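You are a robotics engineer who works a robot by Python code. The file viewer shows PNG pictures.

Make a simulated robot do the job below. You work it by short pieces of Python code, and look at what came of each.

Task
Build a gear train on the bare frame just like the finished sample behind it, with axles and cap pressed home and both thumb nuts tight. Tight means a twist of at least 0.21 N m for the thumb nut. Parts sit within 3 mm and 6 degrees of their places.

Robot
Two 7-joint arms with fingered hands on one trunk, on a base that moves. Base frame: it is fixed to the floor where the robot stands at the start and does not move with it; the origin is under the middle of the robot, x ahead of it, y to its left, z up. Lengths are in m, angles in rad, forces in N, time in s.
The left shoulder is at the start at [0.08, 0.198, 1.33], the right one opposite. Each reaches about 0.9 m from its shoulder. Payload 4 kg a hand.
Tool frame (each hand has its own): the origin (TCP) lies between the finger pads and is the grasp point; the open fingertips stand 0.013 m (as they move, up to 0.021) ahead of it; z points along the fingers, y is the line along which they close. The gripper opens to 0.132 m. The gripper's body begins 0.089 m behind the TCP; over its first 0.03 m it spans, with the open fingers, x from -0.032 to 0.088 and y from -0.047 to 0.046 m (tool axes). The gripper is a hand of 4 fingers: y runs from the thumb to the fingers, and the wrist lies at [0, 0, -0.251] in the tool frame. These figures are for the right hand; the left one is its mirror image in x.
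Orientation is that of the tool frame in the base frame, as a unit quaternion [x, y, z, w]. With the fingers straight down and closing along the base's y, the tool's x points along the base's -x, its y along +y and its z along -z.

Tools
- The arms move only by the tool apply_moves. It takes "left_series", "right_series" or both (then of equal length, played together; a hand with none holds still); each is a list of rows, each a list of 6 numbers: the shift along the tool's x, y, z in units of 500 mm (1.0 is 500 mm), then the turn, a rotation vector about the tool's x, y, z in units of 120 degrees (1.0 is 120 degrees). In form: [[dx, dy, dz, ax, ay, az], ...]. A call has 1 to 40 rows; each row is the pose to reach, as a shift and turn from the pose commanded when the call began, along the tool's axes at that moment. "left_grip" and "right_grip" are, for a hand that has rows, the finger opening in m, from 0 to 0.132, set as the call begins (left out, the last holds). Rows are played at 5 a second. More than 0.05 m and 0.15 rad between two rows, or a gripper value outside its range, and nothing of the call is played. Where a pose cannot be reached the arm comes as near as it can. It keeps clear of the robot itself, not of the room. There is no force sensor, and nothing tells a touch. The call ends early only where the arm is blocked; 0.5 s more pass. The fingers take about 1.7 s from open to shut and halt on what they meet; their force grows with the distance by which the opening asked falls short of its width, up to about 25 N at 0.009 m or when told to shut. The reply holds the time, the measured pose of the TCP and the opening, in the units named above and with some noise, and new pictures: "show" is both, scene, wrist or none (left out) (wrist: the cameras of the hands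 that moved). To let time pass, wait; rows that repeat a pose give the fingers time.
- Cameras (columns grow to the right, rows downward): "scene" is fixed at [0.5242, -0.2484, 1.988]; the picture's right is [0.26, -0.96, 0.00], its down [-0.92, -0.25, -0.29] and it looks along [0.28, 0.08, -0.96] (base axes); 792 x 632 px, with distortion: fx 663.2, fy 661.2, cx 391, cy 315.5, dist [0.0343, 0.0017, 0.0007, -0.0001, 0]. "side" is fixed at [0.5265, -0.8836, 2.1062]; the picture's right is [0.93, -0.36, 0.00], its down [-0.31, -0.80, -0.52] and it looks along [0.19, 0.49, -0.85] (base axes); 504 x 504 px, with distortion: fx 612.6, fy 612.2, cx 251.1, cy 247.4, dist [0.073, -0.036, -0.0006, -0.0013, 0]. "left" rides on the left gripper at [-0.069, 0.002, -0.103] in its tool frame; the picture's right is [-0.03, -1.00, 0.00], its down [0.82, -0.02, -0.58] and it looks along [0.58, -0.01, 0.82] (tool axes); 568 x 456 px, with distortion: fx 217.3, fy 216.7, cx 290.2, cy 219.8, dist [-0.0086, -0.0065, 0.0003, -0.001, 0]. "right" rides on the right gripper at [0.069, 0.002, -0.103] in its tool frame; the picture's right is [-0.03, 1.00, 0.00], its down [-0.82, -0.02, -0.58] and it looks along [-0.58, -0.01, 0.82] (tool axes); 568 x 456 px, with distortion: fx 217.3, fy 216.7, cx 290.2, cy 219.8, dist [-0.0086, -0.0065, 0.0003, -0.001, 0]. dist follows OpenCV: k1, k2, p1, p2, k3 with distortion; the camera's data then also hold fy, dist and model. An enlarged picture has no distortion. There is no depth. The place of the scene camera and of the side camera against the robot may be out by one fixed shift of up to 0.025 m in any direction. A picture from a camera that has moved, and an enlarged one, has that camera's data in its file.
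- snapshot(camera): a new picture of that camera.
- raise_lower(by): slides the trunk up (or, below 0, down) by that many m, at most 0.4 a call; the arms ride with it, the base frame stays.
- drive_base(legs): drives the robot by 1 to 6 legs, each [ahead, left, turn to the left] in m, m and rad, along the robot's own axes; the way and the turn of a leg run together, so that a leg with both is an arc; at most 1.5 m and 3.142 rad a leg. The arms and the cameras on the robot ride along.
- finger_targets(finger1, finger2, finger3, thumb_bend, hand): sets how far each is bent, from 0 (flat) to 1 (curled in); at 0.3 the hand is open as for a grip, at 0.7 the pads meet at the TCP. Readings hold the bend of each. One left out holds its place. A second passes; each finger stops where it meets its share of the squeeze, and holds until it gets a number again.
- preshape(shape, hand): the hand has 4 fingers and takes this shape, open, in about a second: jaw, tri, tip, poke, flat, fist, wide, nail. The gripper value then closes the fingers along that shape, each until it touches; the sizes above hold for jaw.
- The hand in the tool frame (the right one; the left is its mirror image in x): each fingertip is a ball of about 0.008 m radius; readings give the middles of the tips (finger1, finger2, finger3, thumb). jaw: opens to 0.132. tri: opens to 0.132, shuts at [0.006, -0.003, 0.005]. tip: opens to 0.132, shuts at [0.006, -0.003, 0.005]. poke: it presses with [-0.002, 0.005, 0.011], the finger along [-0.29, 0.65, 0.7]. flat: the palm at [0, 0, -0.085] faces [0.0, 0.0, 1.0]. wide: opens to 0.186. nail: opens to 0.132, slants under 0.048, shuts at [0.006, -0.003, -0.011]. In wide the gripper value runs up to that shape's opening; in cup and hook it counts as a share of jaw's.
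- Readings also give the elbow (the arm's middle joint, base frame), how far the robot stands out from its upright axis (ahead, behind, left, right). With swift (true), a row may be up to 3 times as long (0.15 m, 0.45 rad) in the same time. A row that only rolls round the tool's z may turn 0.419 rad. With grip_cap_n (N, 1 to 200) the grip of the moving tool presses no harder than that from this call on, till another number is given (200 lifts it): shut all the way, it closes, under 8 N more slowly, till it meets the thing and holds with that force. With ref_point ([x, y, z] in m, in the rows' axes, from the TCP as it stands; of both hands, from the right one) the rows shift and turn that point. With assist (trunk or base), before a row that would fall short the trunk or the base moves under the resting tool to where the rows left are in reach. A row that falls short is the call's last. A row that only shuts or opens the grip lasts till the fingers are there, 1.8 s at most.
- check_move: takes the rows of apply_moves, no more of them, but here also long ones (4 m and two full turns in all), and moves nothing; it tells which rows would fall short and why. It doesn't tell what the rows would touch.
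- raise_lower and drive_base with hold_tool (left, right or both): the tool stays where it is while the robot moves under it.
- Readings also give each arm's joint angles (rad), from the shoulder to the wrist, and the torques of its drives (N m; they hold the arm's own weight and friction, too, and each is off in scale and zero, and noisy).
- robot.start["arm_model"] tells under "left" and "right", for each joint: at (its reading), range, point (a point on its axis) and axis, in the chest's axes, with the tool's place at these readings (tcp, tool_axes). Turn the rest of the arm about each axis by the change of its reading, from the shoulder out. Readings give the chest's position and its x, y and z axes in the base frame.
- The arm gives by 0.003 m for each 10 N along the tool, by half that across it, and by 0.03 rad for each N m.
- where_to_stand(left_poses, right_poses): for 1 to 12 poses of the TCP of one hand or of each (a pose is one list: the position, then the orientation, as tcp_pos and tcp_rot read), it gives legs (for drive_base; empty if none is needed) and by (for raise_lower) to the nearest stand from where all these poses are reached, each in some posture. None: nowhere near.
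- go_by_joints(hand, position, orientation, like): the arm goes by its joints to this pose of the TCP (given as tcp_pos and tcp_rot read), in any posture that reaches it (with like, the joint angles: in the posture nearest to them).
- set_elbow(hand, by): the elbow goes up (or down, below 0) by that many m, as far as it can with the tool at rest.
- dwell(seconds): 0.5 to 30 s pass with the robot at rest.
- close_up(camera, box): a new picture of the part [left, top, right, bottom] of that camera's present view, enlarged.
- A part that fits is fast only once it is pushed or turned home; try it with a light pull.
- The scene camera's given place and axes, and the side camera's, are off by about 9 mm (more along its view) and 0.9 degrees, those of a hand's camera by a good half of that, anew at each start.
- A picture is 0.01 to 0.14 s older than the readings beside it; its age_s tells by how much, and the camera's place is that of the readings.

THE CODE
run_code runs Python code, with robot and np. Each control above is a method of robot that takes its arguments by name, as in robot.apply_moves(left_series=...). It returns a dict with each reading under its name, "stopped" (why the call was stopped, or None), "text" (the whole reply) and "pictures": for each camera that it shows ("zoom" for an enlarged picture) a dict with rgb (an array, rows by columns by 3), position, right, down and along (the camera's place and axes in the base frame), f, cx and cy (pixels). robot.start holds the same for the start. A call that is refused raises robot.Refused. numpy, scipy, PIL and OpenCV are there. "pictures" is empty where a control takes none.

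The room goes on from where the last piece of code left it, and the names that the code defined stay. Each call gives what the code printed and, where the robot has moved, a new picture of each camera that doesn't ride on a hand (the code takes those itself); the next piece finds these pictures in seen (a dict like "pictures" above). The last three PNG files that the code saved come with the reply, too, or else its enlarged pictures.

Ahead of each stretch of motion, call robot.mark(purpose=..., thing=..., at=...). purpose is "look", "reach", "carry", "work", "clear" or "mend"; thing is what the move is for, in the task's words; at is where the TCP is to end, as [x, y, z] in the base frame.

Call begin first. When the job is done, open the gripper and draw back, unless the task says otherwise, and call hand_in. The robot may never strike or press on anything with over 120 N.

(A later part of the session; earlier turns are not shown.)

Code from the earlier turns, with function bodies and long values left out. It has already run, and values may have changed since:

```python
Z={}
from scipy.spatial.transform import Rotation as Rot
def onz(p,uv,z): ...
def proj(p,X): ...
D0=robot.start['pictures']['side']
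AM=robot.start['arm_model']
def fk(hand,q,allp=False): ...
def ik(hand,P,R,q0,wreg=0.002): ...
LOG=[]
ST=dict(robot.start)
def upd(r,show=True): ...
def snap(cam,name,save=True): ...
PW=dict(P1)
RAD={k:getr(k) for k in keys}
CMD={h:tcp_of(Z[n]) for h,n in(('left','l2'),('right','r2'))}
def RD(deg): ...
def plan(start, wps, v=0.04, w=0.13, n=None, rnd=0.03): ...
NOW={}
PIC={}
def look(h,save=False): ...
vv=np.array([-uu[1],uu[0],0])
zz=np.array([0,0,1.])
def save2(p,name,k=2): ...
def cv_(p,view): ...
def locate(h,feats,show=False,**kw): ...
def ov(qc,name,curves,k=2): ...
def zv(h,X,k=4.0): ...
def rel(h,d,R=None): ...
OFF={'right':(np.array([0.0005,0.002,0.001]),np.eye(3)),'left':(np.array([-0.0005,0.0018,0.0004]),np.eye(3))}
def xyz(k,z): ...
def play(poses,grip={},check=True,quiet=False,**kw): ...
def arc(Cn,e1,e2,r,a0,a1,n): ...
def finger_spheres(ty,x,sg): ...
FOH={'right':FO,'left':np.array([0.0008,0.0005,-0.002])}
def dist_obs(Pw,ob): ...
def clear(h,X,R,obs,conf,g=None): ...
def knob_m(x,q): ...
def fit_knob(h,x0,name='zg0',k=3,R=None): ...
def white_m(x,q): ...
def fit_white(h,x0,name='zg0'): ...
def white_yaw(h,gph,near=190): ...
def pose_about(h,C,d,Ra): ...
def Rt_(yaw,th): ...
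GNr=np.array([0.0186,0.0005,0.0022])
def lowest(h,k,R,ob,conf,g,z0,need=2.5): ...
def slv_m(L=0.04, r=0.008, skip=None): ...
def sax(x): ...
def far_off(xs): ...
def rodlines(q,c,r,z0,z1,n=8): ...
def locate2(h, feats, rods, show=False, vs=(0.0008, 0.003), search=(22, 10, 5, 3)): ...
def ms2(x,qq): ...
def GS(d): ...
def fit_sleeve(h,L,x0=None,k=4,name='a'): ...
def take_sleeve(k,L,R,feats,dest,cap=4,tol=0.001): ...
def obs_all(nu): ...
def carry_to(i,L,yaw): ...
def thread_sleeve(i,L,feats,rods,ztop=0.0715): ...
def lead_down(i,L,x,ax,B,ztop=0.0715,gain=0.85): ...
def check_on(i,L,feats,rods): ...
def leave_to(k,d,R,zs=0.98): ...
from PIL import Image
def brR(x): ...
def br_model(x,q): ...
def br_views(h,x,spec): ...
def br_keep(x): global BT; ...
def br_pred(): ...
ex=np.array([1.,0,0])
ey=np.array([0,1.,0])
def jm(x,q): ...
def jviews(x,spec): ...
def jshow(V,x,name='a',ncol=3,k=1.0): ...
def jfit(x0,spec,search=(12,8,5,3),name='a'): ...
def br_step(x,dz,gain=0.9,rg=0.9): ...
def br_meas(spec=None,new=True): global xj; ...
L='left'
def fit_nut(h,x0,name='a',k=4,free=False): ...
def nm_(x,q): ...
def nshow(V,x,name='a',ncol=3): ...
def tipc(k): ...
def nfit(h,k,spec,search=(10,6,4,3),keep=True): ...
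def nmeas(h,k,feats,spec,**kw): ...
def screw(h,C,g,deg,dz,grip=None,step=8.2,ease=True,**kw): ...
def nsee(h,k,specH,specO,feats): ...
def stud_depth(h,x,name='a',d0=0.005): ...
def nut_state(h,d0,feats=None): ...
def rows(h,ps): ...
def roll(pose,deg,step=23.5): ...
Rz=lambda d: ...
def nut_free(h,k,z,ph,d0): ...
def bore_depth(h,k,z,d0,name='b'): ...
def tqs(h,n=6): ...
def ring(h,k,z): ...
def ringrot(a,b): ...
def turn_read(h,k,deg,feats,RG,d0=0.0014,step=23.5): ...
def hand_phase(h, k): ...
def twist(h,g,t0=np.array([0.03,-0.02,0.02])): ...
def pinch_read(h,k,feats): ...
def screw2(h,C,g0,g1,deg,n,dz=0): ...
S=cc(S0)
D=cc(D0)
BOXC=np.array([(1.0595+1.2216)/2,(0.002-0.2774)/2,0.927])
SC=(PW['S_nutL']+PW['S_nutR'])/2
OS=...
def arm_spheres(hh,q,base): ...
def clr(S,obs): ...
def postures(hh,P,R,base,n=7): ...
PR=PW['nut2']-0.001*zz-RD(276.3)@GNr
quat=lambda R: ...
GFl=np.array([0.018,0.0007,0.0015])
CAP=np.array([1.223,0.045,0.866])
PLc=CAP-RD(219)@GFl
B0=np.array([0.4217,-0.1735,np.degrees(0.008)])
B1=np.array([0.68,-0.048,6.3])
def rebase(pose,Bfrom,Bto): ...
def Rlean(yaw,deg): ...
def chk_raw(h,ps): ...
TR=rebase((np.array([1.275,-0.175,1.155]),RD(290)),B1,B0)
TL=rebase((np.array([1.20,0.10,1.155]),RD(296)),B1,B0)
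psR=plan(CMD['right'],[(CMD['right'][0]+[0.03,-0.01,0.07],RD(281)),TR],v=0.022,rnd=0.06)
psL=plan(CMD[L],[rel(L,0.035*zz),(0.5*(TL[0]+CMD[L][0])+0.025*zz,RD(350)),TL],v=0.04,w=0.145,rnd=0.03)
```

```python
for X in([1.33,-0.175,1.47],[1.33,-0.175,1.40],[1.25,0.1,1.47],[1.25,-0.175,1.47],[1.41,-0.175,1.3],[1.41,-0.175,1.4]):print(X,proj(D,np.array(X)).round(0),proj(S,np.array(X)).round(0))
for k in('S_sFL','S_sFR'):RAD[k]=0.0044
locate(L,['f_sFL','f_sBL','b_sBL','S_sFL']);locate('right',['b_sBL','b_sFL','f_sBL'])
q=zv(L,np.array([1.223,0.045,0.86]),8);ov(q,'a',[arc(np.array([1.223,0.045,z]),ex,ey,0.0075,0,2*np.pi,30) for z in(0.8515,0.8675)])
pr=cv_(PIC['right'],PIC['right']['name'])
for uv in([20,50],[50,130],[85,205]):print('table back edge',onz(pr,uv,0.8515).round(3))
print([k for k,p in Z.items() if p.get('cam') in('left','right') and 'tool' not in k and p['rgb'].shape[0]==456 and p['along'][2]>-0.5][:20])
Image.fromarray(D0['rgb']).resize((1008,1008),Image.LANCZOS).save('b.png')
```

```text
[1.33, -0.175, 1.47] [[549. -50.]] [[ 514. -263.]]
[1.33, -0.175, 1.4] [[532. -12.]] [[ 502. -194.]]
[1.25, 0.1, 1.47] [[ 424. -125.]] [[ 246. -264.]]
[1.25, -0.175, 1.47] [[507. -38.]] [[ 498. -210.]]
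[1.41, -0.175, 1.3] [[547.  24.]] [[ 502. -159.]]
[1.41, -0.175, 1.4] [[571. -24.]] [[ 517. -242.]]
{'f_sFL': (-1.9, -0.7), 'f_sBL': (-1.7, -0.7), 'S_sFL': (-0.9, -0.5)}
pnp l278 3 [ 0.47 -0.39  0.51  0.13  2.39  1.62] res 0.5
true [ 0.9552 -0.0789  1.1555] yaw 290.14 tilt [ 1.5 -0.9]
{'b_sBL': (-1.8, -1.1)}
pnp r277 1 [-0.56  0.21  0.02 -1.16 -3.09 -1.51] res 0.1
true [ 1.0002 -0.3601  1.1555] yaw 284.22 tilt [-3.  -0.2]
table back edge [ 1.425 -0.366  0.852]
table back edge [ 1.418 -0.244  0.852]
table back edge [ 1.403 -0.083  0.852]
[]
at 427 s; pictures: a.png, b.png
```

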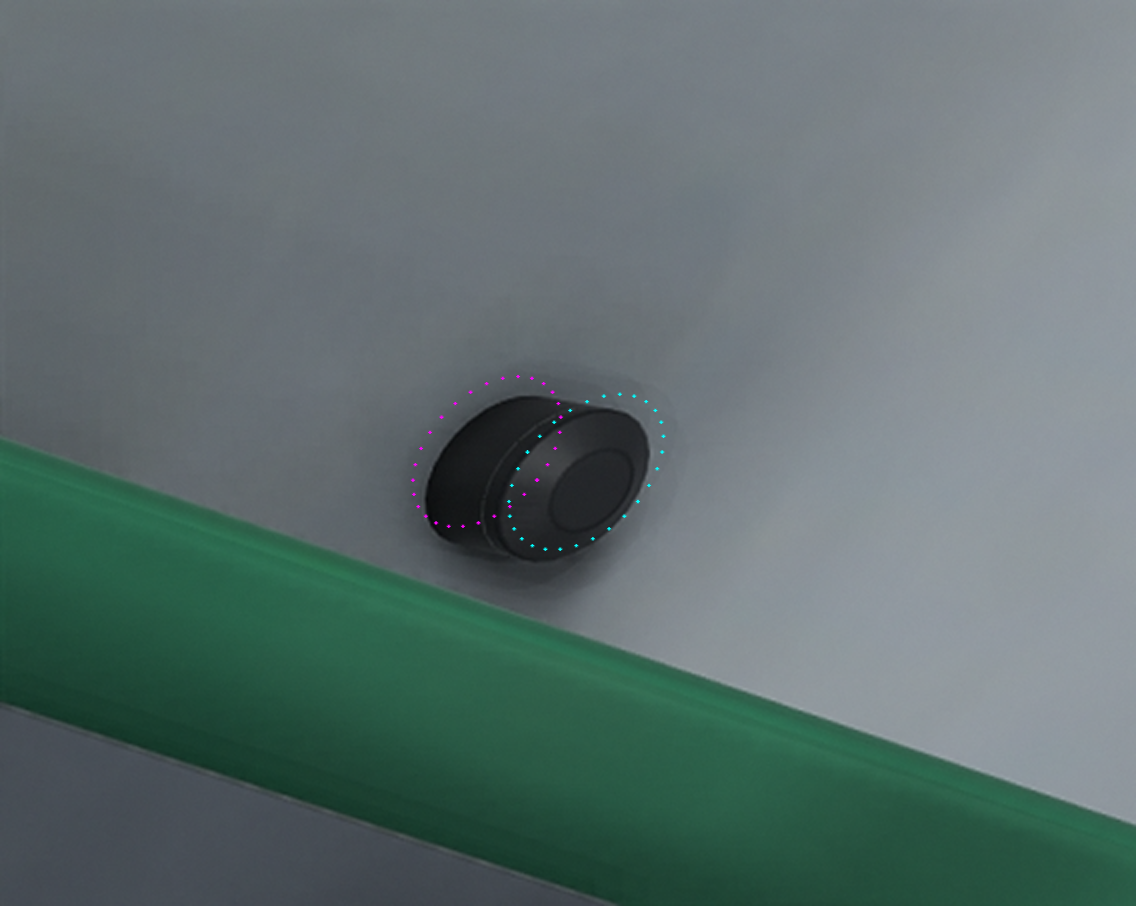

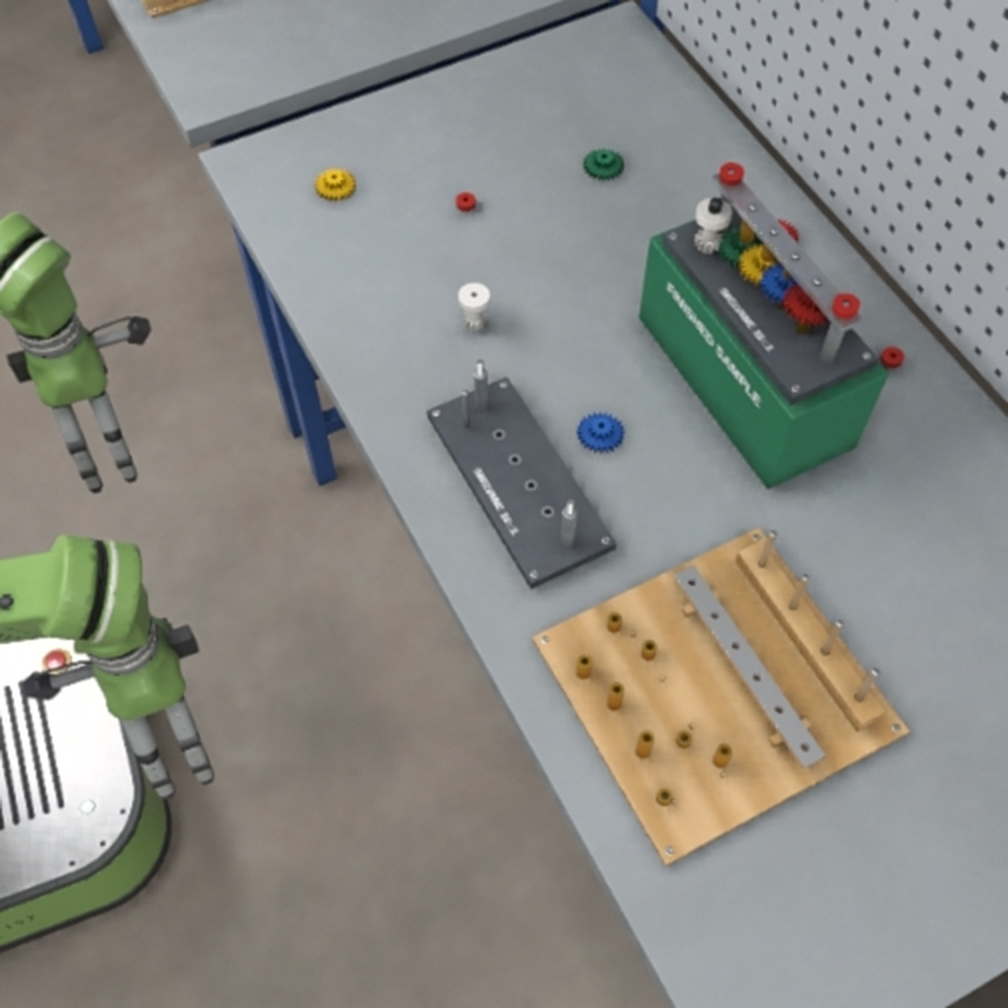

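```python
def gap(X):return (np.array([1.409,-0.177,0])-X*[1,1,0])@vv
for z in(1.3,1.35,1.4,1.43,1.47):
    X=max((onz(D,uv,z) for uv in([503,1],[503,100],[503,250])),key=lambda X:-gap(X));print(z,X.round(3),'seen up to %.3f from pegboard plane'%gap(X))
for tcp,lean in(([1.275,-0.175,1.155],0),([1.275,-0.175,1.155],30),([1.30,-0.17,1.09],22),([1.305,-0.168,1.03],8),([1.31,-0.165,0.98],0)):
    R=Rlean(290,lean);W=np.array(tcp)-0.251*R[:,2];print(tcp,lean,'wrist',W.round(3),'gap %.3f'%(gap(W)-0.055),'top %.3f'%(W[2]+0.05),clear('right',np.array(tcp),R,OS,[(40,40)],g=np.zeros(3)))
```

```text
1.3 [ 1.371 -0.086  1.3  ] seen up to 0.028 from pegboard plane
1.35 [ 1.318 -0.136  1.35 ] seen up to 0.086 from pegboard plane
1.4 [ 1.265 -0.186  1.4  ] seen up to 0.144 from pegboard plane
1.43 [ 1.233 -0.217  1.43 ] seen up to 0.179 from pegboard plane
1.47 [ 1.191 -0.257  1.47 ] seen up to 0.226 from pegboard plane
[1.275, -0.175, 1.155] 0 wrist [ 1.275 -0.175  1.406] gap 0.078 top 1.456 (np.float64(69.0), 'peg')
[1.275, -0.175, 1.155] 30 wrist [ 1.15  -0.189  1.372] gap 0.203 top 1.422 (np.float64(64.3), 'sbridge')
[1.3, -0.17, 1.09] 22 wrist [ 1.207 -0.18   1.323] gap 0.147 top 1.373 (np.float64(50.9), 'sgears')
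[1.305, -0.168, 1.03] 8 wrist [ 1.27  -0.172  1.279] gap 0.082 top 1.329 (np.float64(45.7), 'peg')
[1.31, -0.165, 0.98] 0 wrist [ 1.31  -0.165  1.231] gap 0.042 top 1.281 (np.float64(33.2), 'peg')
at 427 s; pictures: none, as the robot has not moved
```

```python
TR=rebase((np.array([1.275,-0.175,1.155]),Rlean(290,30)),B1,B0);TL=rebase((np.array([1.20,0.10,1.155]),Rlean(280,28)),B1,B0)
play({'right':plan(CMD['right'],[TR],w=0.145),L:plan(CMD[L],[TL],w=0.145)})
d=Rz(-(B0[2]+B1[2])/2)@np.r_[B1[:2]-B0[:2],0];print(d)
r=upd(robot.drive_base(legs=[[float(d[0]),float(d[1]),float(np.radians(B1[2]-B0[2]))]]))
print(ST['robot x, y, heading'],ST['chest position'],ST['left_tcp_pos'],ST['right_tcp_pos'],r['stopped'])
for hh in('left','right'):look(hh);CMD[hh]=NOW[hh];OFF[hh]=(np.zeros(3),np.eye(3))
save2(PIC['right'],'R',2);save2(PIC[L],'L',2)
```

```text
right r279 tcp [ 0.9998 -0.3625  1.1567] yaw 282.46 err mm [-0.9 -2.1  1.7] mrad [-0.5  0.9  1.3] grip 0.0406 q [-0.017, -0.391, 1.604, 1.012, 2.416, 2.101, -0.946] tq [-0.49, 9.31, 12.13, 6.07, -0.15, -0.33, -0.04]
left l280 tcp [ 0.9569 -0.079   1.1565] yaw 273.58 err mm [2.8 0.2 1.5] mrad [-0.3  0.9 -2.5] grip 0.0363 q [-0.305, -0.466, 1.621, 1.105, 2.196, 2.239, -0.496] tq [-0.66, 7.05, 11.46, 4.52, -0.23, -0.3, 0.03]
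[0.2652 0.1101 0.    ]
[0.6785, -0.0471, 0.105] [0.6818, -0.0491, 1.3991] [1.2005, 0.0992, 1.153] [1.2741, -0.1771, 1.1521] None
at 431 s; pictures: scene, side, R.png, L.png
```

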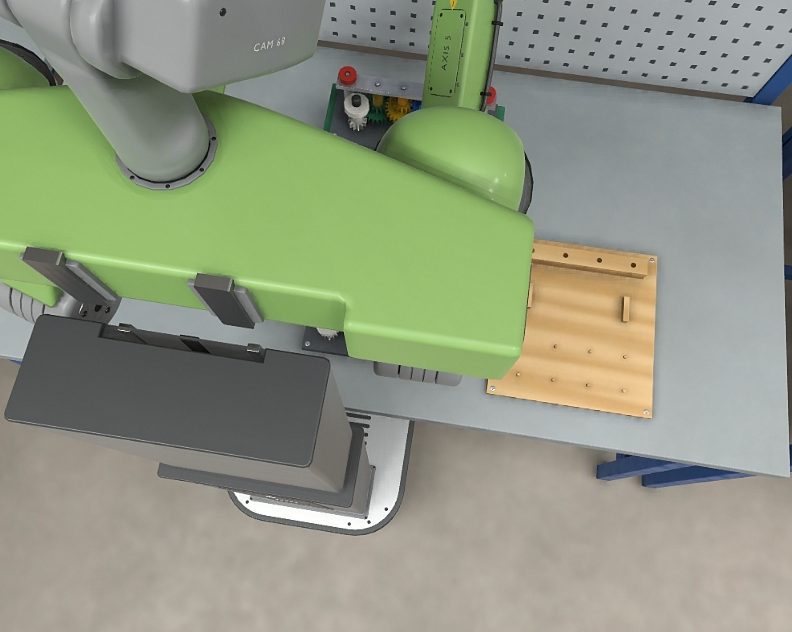

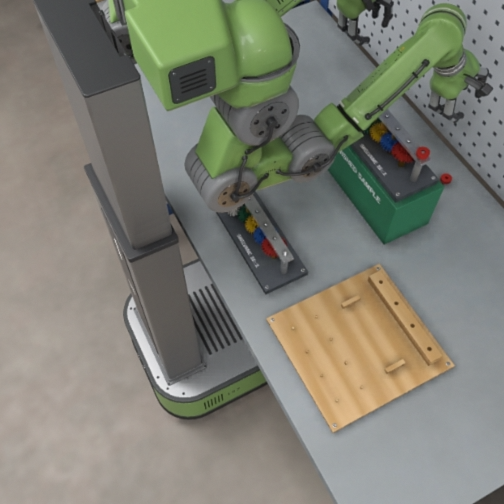

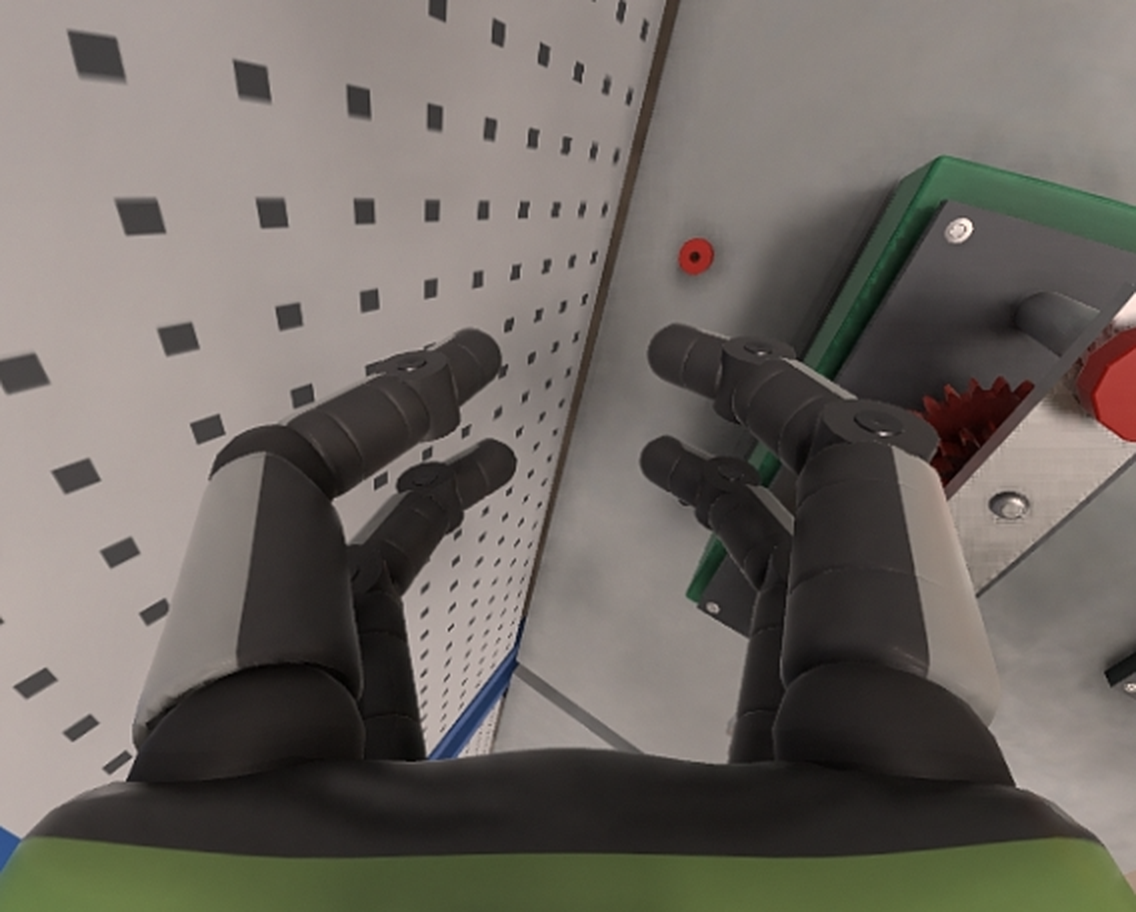

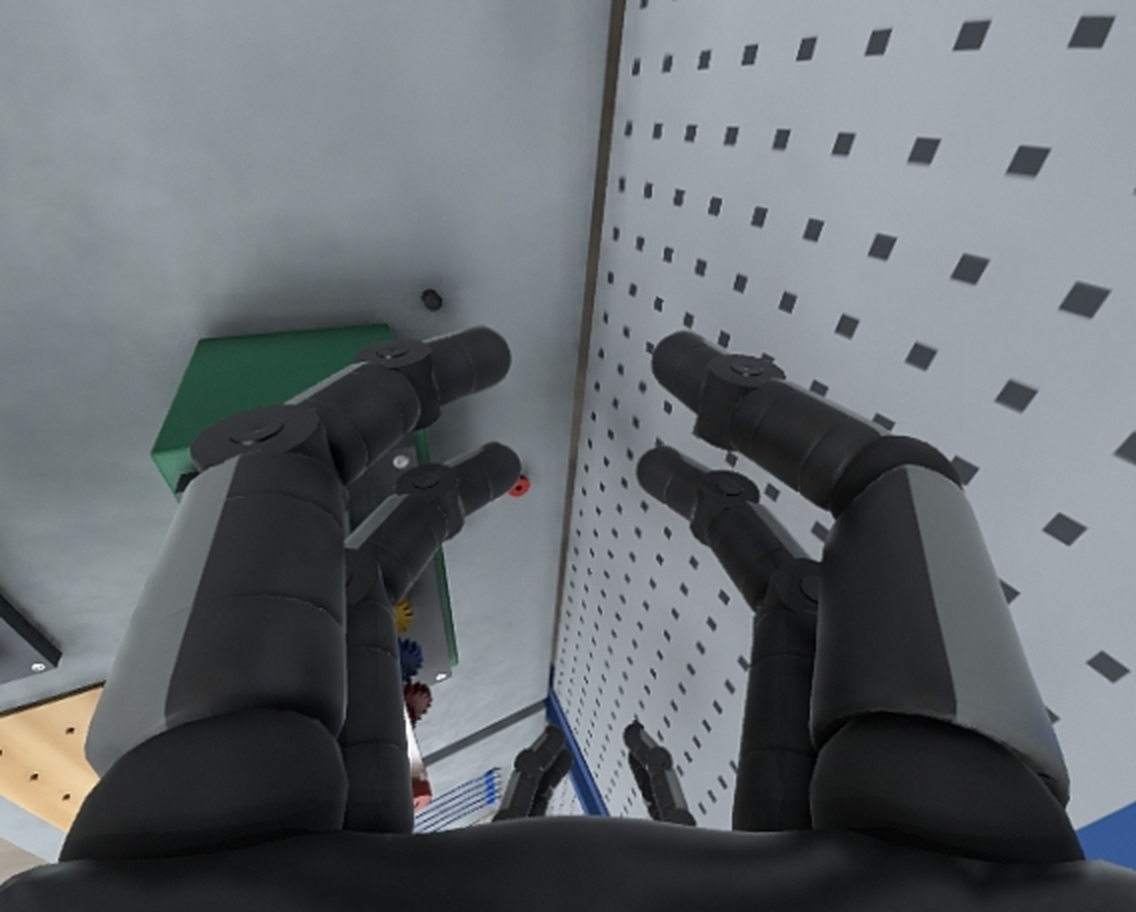

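```python
import inspect
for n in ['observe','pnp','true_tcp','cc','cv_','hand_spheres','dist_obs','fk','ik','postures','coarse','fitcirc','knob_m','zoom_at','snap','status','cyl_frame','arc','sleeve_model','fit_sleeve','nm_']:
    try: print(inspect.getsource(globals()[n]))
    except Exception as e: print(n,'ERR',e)
print(OS.keys()); print({k:np.round(v,4).tolist() for k,v in PW.items()})
pr=look('right');pl=look('left');save2(pr,'a');save2(pl,'b');ps=snap('side','side_now',False);save2(ps,'c')
```

```text
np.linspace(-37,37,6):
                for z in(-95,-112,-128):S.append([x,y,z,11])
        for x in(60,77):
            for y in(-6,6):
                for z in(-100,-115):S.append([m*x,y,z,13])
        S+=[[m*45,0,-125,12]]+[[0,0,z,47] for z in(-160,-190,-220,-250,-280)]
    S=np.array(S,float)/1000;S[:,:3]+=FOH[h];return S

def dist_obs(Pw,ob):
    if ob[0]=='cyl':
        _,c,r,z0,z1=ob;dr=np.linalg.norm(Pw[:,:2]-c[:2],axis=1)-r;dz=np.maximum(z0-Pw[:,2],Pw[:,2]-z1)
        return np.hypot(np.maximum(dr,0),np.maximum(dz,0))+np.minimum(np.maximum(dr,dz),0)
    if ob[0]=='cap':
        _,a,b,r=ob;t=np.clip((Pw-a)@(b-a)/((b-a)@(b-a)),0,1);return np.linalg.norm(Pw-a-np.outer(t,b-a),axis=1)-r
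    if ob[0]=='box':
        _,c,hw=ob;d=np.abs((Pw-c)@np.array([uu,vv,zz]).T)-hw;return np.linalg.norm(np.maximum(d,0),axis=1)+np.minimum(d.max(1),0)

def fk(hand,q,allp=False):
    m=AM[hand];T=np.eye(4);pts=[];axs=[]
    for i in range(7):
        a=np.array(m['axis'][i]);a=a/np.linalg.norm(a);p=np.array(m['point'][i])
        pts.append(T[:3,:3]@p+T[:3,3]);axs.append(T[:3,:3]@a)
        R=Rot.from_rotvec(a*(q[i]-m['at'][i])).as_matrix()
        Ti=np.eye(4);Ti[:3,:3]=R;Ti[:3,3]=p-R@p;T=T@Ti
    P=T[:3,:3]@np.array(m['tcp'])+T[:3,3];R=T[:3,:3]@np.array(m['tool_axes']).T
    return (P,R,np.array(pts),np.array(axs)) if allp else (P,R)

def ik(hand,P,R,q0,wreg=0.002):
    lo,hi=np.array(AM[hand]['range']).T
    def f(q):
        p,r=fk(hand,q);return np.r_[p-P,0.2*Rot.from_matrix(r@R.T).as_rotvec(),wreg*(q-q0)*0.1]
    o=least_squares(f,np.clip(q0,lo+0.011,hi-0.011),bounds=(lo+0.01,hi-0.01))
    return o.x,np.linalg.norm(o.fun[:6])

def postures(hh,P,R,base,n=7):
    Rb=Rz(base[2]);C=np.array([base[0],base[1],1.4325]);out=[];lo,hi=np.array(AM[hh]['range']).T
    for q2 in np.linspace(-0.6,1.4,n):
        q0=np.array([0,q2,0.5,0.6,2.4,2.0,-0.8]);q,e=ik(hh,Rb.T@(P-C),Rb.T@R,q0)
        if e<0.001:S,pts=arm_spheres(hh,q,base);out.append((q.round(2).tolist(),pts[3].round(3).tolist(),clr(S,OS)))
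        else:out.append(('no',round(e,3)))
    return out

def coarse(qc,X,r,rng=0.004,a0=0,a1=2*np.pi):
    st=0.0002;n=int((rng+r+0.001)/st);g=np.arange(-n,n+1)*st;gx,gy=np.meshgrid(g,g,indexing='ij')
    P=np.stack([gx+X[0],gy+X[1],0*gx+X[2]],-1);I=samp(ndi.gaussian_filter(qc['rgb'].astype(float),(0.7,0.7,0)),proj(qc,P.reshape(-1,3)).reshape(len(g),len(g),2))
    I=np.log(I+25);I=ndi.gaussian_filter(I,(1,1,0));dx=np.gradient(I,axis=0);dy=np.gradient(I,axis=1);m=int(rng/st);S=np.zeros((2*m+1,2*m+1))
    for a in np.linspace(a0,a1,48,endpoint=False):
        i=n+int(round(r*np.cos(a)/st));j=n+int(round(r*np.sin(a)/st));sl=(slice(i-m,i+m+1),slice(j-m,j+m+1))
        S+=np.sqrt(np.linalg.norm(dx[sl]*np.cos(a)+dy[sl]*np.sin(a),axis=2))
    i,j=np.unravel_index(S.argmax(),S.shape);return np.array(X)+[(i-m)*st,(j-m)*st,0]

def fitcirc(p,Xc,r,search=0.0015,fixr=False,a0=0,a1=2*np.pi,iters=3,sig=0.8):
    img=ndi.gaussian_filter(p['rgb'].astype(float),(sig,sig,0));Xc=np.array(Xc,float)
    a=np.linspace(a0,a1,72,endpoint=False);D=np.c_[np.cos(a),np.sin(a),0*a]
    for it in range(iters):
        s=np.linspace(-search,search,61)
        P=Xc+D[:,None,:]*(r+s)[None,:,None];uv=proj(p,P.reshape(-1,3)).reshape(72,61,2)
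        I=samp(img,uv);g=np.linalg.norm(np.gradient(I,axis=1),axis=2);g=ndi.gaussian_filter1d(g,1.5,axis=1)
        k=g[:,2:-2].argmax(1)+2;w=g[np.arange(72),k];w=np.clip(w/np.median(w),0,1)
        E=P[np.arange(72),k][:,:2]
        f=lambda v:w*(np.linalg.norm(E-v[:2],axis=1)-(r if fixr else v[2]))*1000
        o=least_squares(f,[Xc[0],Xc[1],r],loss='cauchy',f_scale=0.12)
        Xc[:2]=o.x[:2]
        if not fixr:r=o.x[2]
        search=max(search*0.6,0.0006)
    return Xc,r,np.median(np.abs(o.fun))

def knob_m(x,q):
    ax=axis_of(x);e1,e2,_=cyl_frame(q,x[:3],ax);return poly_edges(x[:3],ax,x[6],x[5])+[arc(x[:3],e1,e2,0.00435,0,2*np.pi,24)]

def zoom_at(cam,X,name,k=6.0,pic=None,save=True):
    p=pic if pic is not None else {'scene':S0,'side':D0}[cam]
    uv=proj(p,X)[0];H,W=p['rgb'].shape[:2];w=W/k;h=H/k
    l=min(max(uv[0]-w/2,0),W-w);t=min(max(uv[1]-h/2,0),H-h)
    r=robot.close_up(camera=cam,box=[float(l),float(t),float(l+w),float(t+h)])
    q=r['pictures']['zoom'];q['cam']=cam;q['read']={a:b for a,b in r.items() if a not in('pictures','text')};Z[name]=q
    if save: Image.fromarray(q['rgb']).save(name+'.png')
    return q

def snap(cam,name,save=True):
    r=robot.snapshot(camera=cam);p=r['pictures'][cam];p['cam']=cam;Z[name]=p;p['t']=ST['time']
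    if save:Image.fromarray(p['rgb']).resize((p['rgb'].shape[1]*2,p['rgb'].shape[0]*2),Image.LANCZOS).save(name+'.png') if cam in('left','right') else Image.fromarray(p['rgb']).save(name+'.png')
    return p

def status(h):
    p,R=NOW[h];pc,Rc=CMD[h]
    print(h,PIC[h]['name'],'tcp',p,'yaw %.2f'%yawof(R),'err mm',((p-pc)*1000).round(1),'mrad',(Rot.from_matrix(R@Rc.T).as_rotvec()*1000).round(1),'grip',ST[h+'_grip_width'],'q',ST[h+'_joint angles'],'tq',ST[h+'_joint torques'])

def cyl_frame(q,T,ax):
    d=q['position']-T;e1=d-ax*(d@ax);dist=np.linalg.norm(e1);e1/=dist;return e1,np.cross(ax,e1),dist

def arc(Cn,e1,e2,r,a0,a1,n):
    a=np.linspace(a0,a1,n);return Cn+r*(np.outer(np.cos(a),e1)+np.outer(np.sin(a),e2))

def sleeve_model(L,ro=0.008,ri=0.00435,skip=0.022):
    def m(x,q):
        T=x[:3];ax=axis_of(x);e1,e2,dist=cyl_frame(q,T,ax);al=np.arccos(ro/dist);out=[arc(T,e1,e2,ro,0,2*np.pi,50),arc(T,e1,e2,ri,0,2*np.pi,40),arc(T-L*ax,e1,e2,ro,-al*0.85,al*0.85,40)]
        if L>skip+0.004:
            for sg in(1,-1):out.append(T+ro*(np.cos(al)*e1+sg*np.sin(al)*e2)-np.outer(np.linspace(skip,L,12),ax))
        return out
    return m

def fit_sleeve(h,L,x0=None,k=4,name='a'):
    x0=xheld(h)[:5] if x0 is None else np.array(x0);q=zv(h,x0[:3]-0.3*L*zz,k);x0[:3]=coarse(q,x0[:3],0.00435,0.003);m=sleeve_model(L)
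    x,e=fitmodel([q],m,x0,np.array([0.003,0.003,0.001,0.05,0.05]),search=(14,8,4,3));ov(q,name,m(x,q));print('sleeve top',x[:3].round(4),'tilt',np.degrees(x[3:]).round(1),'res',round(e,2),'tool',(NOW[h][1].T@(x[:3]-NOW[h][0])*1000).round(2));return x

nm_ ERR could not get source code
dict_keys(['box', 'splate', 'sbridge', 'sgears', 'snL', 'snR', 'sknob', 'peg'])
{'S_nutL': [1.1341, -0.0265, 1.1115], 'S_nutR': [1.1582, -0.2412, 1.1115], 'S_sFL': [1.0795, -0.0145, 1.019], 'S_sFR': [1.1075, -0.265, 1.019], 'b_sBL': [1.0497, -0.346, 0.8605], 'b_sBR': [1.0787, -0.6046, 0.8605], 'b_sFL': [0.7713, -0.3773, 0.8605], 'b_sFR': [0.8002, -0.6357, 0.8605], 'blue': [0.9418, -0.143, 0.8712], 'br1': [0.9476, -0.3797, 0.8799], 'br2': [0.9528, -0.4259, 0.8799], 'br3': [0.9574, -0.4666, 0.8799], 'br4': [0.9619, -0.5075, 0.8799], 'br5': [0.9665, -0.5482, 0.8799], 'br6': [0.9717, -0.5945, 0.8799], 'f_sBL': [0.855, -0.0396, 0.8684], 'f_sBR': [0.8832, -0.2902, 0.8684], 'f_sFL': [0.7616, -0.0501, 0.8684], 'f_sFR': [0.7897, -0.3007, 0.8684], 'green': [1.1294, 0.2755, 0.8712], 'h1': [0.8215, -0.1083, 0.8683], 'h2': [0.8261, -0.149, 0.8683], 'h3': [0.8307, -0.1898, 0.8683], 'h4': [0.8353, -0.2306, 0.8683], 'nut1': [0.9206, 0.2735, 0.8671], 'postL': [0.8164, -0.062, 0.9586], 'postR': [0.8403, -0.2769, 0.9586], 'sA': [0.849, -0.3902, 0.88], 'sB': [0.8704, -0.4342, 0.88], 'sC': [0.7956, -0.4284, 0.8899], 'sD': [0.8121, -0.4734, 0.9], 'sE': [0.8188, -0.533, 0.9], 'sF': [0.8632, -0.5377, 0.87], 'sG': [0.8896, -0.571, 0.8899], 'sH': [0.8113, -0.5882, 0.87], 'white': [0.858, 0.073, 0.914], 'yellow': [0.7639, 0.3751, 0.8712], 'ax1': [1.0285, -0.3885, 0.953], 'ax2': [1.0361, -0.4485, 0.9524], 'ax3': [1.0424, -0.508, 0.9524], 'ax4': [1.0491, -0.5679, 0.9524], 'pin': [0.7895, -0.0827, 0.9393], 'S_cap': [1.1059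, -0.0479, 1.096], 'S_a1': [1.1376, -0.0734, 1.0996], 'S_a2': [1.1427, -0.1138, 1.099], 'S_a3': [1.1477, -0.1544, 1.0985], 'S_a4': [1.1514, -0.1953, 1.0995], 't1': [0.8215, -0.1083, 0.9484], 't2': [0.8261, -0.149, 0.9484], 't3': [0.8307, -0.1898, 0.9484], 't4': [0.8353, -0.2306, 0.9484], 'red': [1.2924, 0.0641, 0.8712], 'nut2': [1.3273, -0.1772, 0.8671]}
at 431 s; pictures: a.png, b.png, c.png
```

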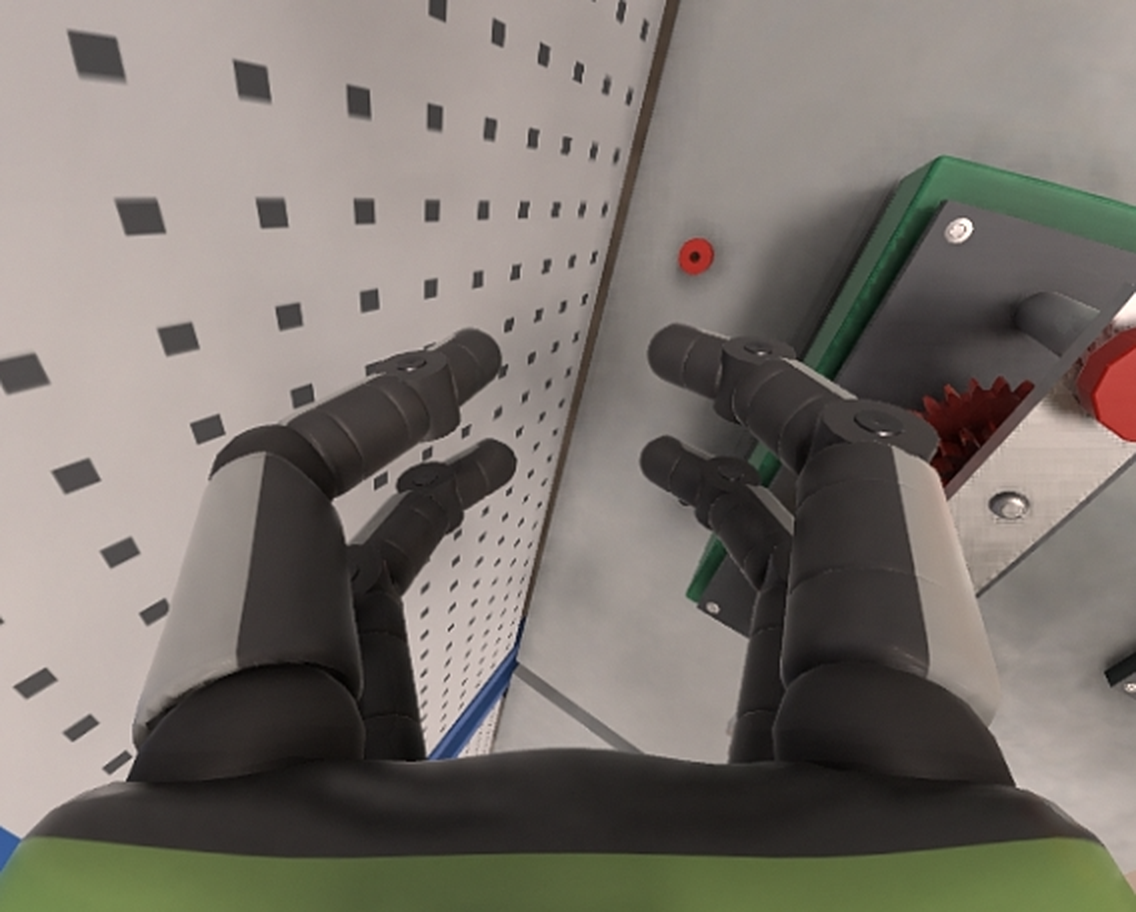

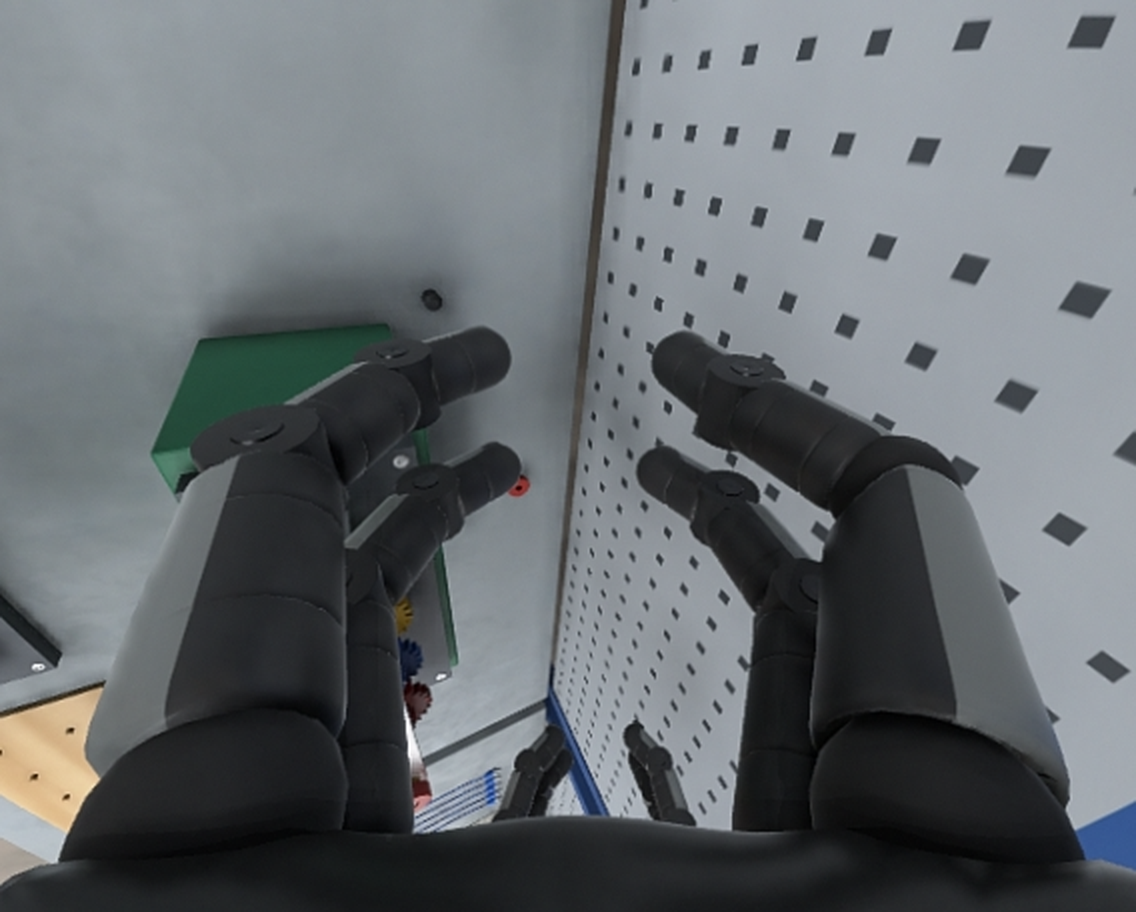

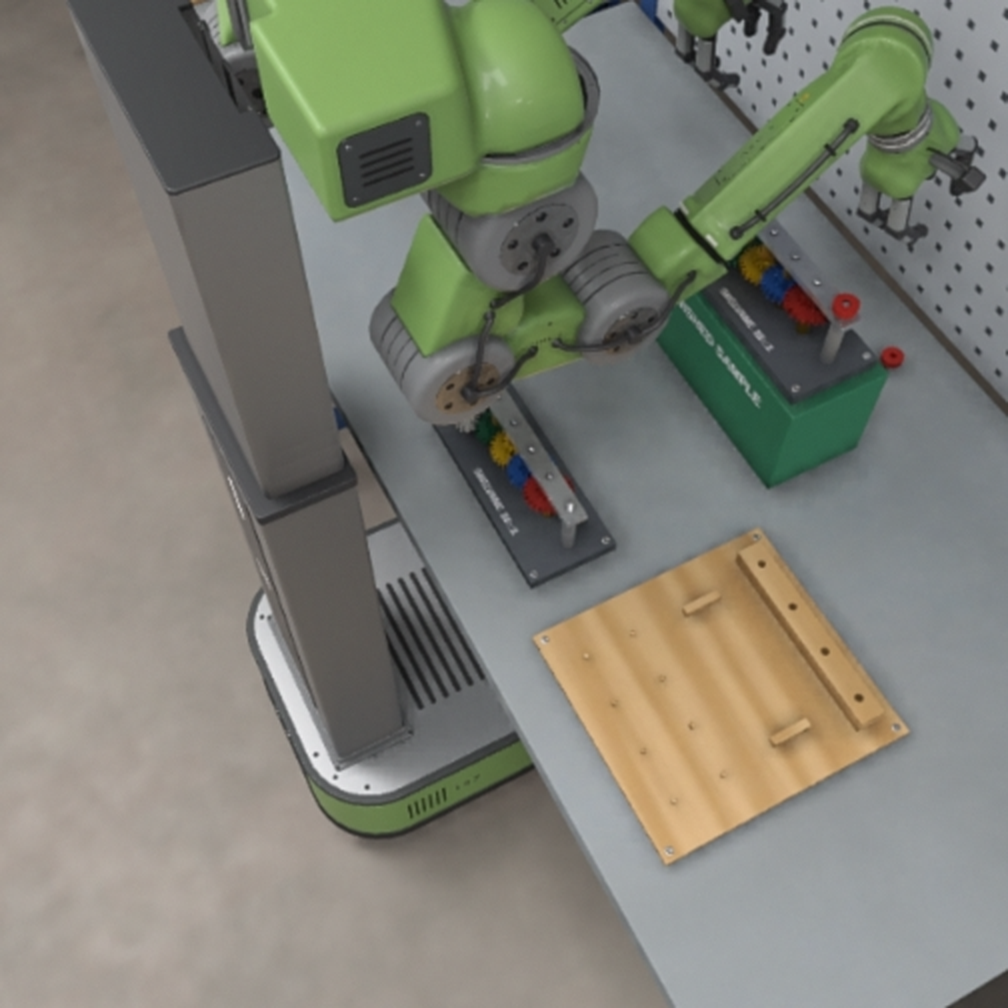

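```python
print(ST['text'][:2500]); print(OS)
q=zv('left',np.array([1.223,0.044,0.86]),6);Image.fromarray(q['rgb']).save('a.png')
q2=zv('right',PW['nut2'],6);Image.fromarray(q2['rgb']).save('b.png');print(proj(q2,PW['nut2']),proj(q,np.array([1.223,0.044,0.867])),proj(q,np.array([1.223,0.044,0.8515])))
```

```text
time: 431.1
left_tcp_pos: [1.2005, 0.0992, 1.153]
left_tcp_rot: [0.743, -0.624, 0.167, -0.174]
left_grip_width: 0.0363
left_shape: jaw
left_bend: [0.59, 0.59, 0.59, 0.59]
left_fingertips: [[-0.0182, 0.0257, 0.0051], [0.0183, 0.0259, 0.005], [0.0177, -0.0262, 0.0063], [-0.019, -0.0259, 0.005]]
left_joint angles: [-0.305, -0.469, 1.614, 1.11, 2.199, 2.234, -0.49]
left_joint torques: [-1.52, 6.46, 11.72, 4.89, -0.26, -0.29, 0.05]
left_elbow: [0.8274, 0.1372, 1.2127]
right_tcp_pos: [1.2741, -0.1771, 1.1521]
right_tcp_rot: [0.792, -0.554, 0.194, -0.17]
right_grip_width: 0.0406
right_shape: tip
right_bend: [0.58, 0.58, 0.58, 0.58]
right_fingertips: [[0.0173, 0.0272, 0.0042], [-0.0182, 0.0265, 0.006], [-0.0183, -0.0275, 0.0043], [0.0179, -0.0276, 0.0051]]
right_joint angles: [-0.017, -0.391, 1.599, 1.014, 2.419, 2.098, -0.944]
right_joint torques: [-0.4, 8.75, 12.86, 6.69, -0.17, -0.35, -0.04]
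right_elbow: [0.8793, -0.2244, 1.2131]
trunk travel left (down, up): [-0.807, 0.033]
robot x, y, heading: [0.6785, -0.0471, 0.105]
stands out: [0.621, 0.275, 0.289, 0.285]
chest position: [0.6818, -0.0491, 1.3991]
chest axes: [[0.9944, 0.1057, -0.0032], [-0.1057, 0.9944, -0.0004], [0.0031, 0.0008, 1.0]]
{'box': ('box', array([ 1.1406, -0.1377,  0.927 ]), array([0.149, 0.066, 0.076])), 'splate': ('box', array([ 1.1406, -0.1377,  1.01  ]), array([0.136, 0.057, 0.009])), 'sbridge': ('box', array([ 1.1461, -0.1338,  1.06  ]), array([0.124, 0.014, 0.04 ])), 'sgears': ('box', array([ 1.1461, -0.1338,  1.05  ]), array([0.092, 0.03 , 0.03 ])), 'snL': ('cyl', array([ 1.1341, -0.0265,  1.1115]), 0.0142, 1.09, 1.1125), 'snR': ('cyl', array([ 1.1582, -0.2412,  1.1115]), 0.0142, 1.09, 1.1125), 'sknob': ('cyl', array([ 1.1059, -0.0479,  1.096 ]), 0.02, 1.02, 1.097), 'peg': ('box', array([ 1.4587, -0.1715,  1.3   ]), array([0.7 , 0.05, 0.45]))}
[[282.0975 228.1592]] [[290.6672 235.6138]] [[278.753  218.6576]]
at 431 s; pictures: a.png, b.png
```

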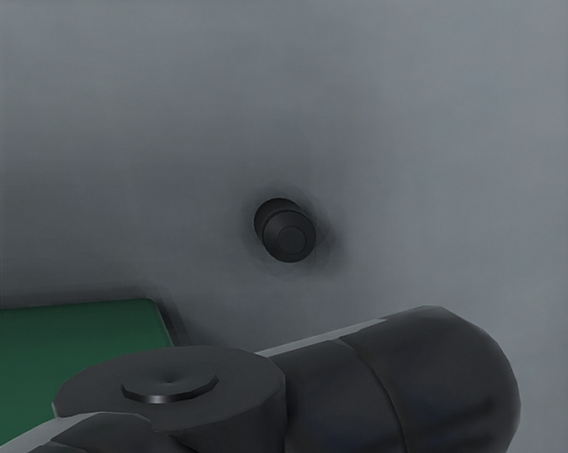

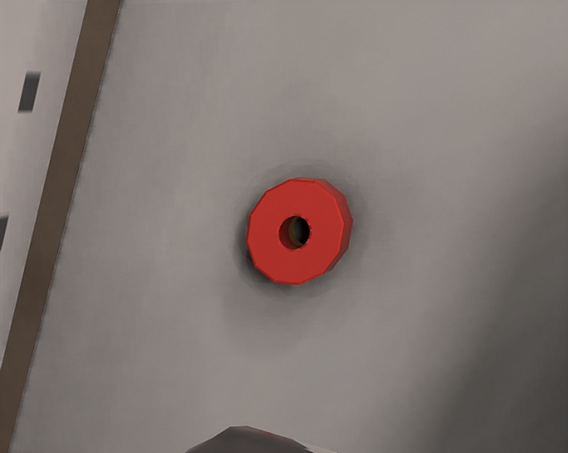

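```python
seen_=set()
for r in LOG:
    if 'right_shape' in r:
        k=(r['right_shape'],round(r['right_grip_width'],3))
        if k not in seen_ and r['right_grip_width']<0.03: seen_.add(k);print(r['time'],k,r['right_bend'])
im=q['rgb'][170:290,225:345].astype(float);im=np.clip((im-15)*3.2,0,255).astype(np.uint8);Image.fromarray(im).resize((840,840),Image.BICUBIC).save('b.png')
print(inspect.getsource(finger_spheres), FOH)
x=fit_nut('right',np.r_[onz(q2,(294,232),0.8671),0,0,0,0.0141],k=6)
```

```text
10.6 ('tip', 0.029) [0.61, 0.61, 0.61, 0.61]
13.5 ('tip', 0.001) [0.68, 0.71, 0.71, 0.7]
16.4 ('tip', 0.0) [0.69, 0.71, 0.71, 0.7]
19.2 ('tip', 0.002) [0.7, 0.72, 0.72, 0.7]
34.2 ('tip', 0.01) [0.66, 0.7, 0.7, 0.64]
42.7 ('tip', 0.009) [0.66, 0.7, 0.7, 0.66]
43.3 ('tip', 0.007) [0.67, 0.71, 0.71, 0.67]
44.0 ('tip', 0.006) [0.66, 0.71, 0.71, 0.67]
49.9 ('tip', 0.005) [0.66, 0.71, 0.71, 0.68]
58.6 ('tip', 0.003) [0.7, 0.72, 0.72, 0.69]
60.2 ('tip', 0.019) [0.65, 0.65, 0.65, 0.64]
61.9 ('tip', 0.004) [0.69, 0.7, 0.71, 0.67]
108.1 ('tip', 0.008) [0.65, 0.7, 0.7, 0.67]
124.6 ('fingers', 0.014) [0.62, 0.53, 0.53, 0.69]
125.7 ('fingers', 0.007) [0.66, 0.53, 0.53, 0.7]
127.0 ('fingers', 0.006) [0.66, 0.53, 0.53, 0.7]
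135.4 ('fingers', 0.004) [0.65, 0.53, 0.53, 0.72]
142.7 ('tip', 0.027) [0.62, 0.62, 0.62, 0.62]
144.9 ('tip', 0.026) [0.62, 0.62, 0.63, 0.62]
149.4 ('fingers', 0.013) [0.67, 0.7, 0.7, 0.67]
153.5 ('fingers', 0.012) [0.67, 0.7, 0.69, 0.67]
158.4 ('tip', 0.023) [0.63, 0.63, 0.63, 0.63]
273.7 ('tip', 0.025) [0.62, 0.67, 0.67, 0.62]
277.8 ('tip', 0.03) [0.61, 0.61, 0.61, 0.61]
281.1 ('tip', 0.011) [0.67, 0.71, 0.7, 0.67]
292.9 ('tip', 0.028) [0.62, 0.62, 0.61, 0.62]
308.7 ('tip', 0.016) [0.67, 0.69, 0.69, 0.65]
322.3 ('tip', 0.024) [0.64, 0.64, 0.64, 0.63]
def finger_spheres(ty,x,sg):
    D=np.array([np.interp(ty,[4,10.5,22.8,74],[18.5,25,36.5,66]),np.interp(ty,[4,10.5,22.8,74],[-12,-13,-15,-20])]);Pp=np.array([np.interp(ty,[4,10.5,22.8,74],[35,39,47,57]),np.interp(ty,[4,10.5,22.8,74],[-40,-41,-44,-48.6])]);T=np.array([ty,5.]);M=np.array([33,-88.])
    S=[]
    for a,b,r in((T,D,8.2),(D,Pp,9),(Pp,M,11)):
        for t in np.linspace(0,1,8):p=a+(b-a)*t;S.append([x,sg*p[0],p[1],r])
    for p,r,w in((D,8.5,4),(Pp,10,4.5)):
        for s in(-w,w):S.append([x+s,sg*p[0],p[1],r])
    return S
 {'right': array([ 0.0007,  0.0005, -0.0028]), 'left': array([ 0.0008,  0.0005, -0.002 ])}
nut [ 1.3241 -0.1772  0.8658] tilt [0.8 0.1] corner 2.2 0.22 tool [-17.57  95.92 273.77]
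at 431 s; pictures: b.png, a.png
```

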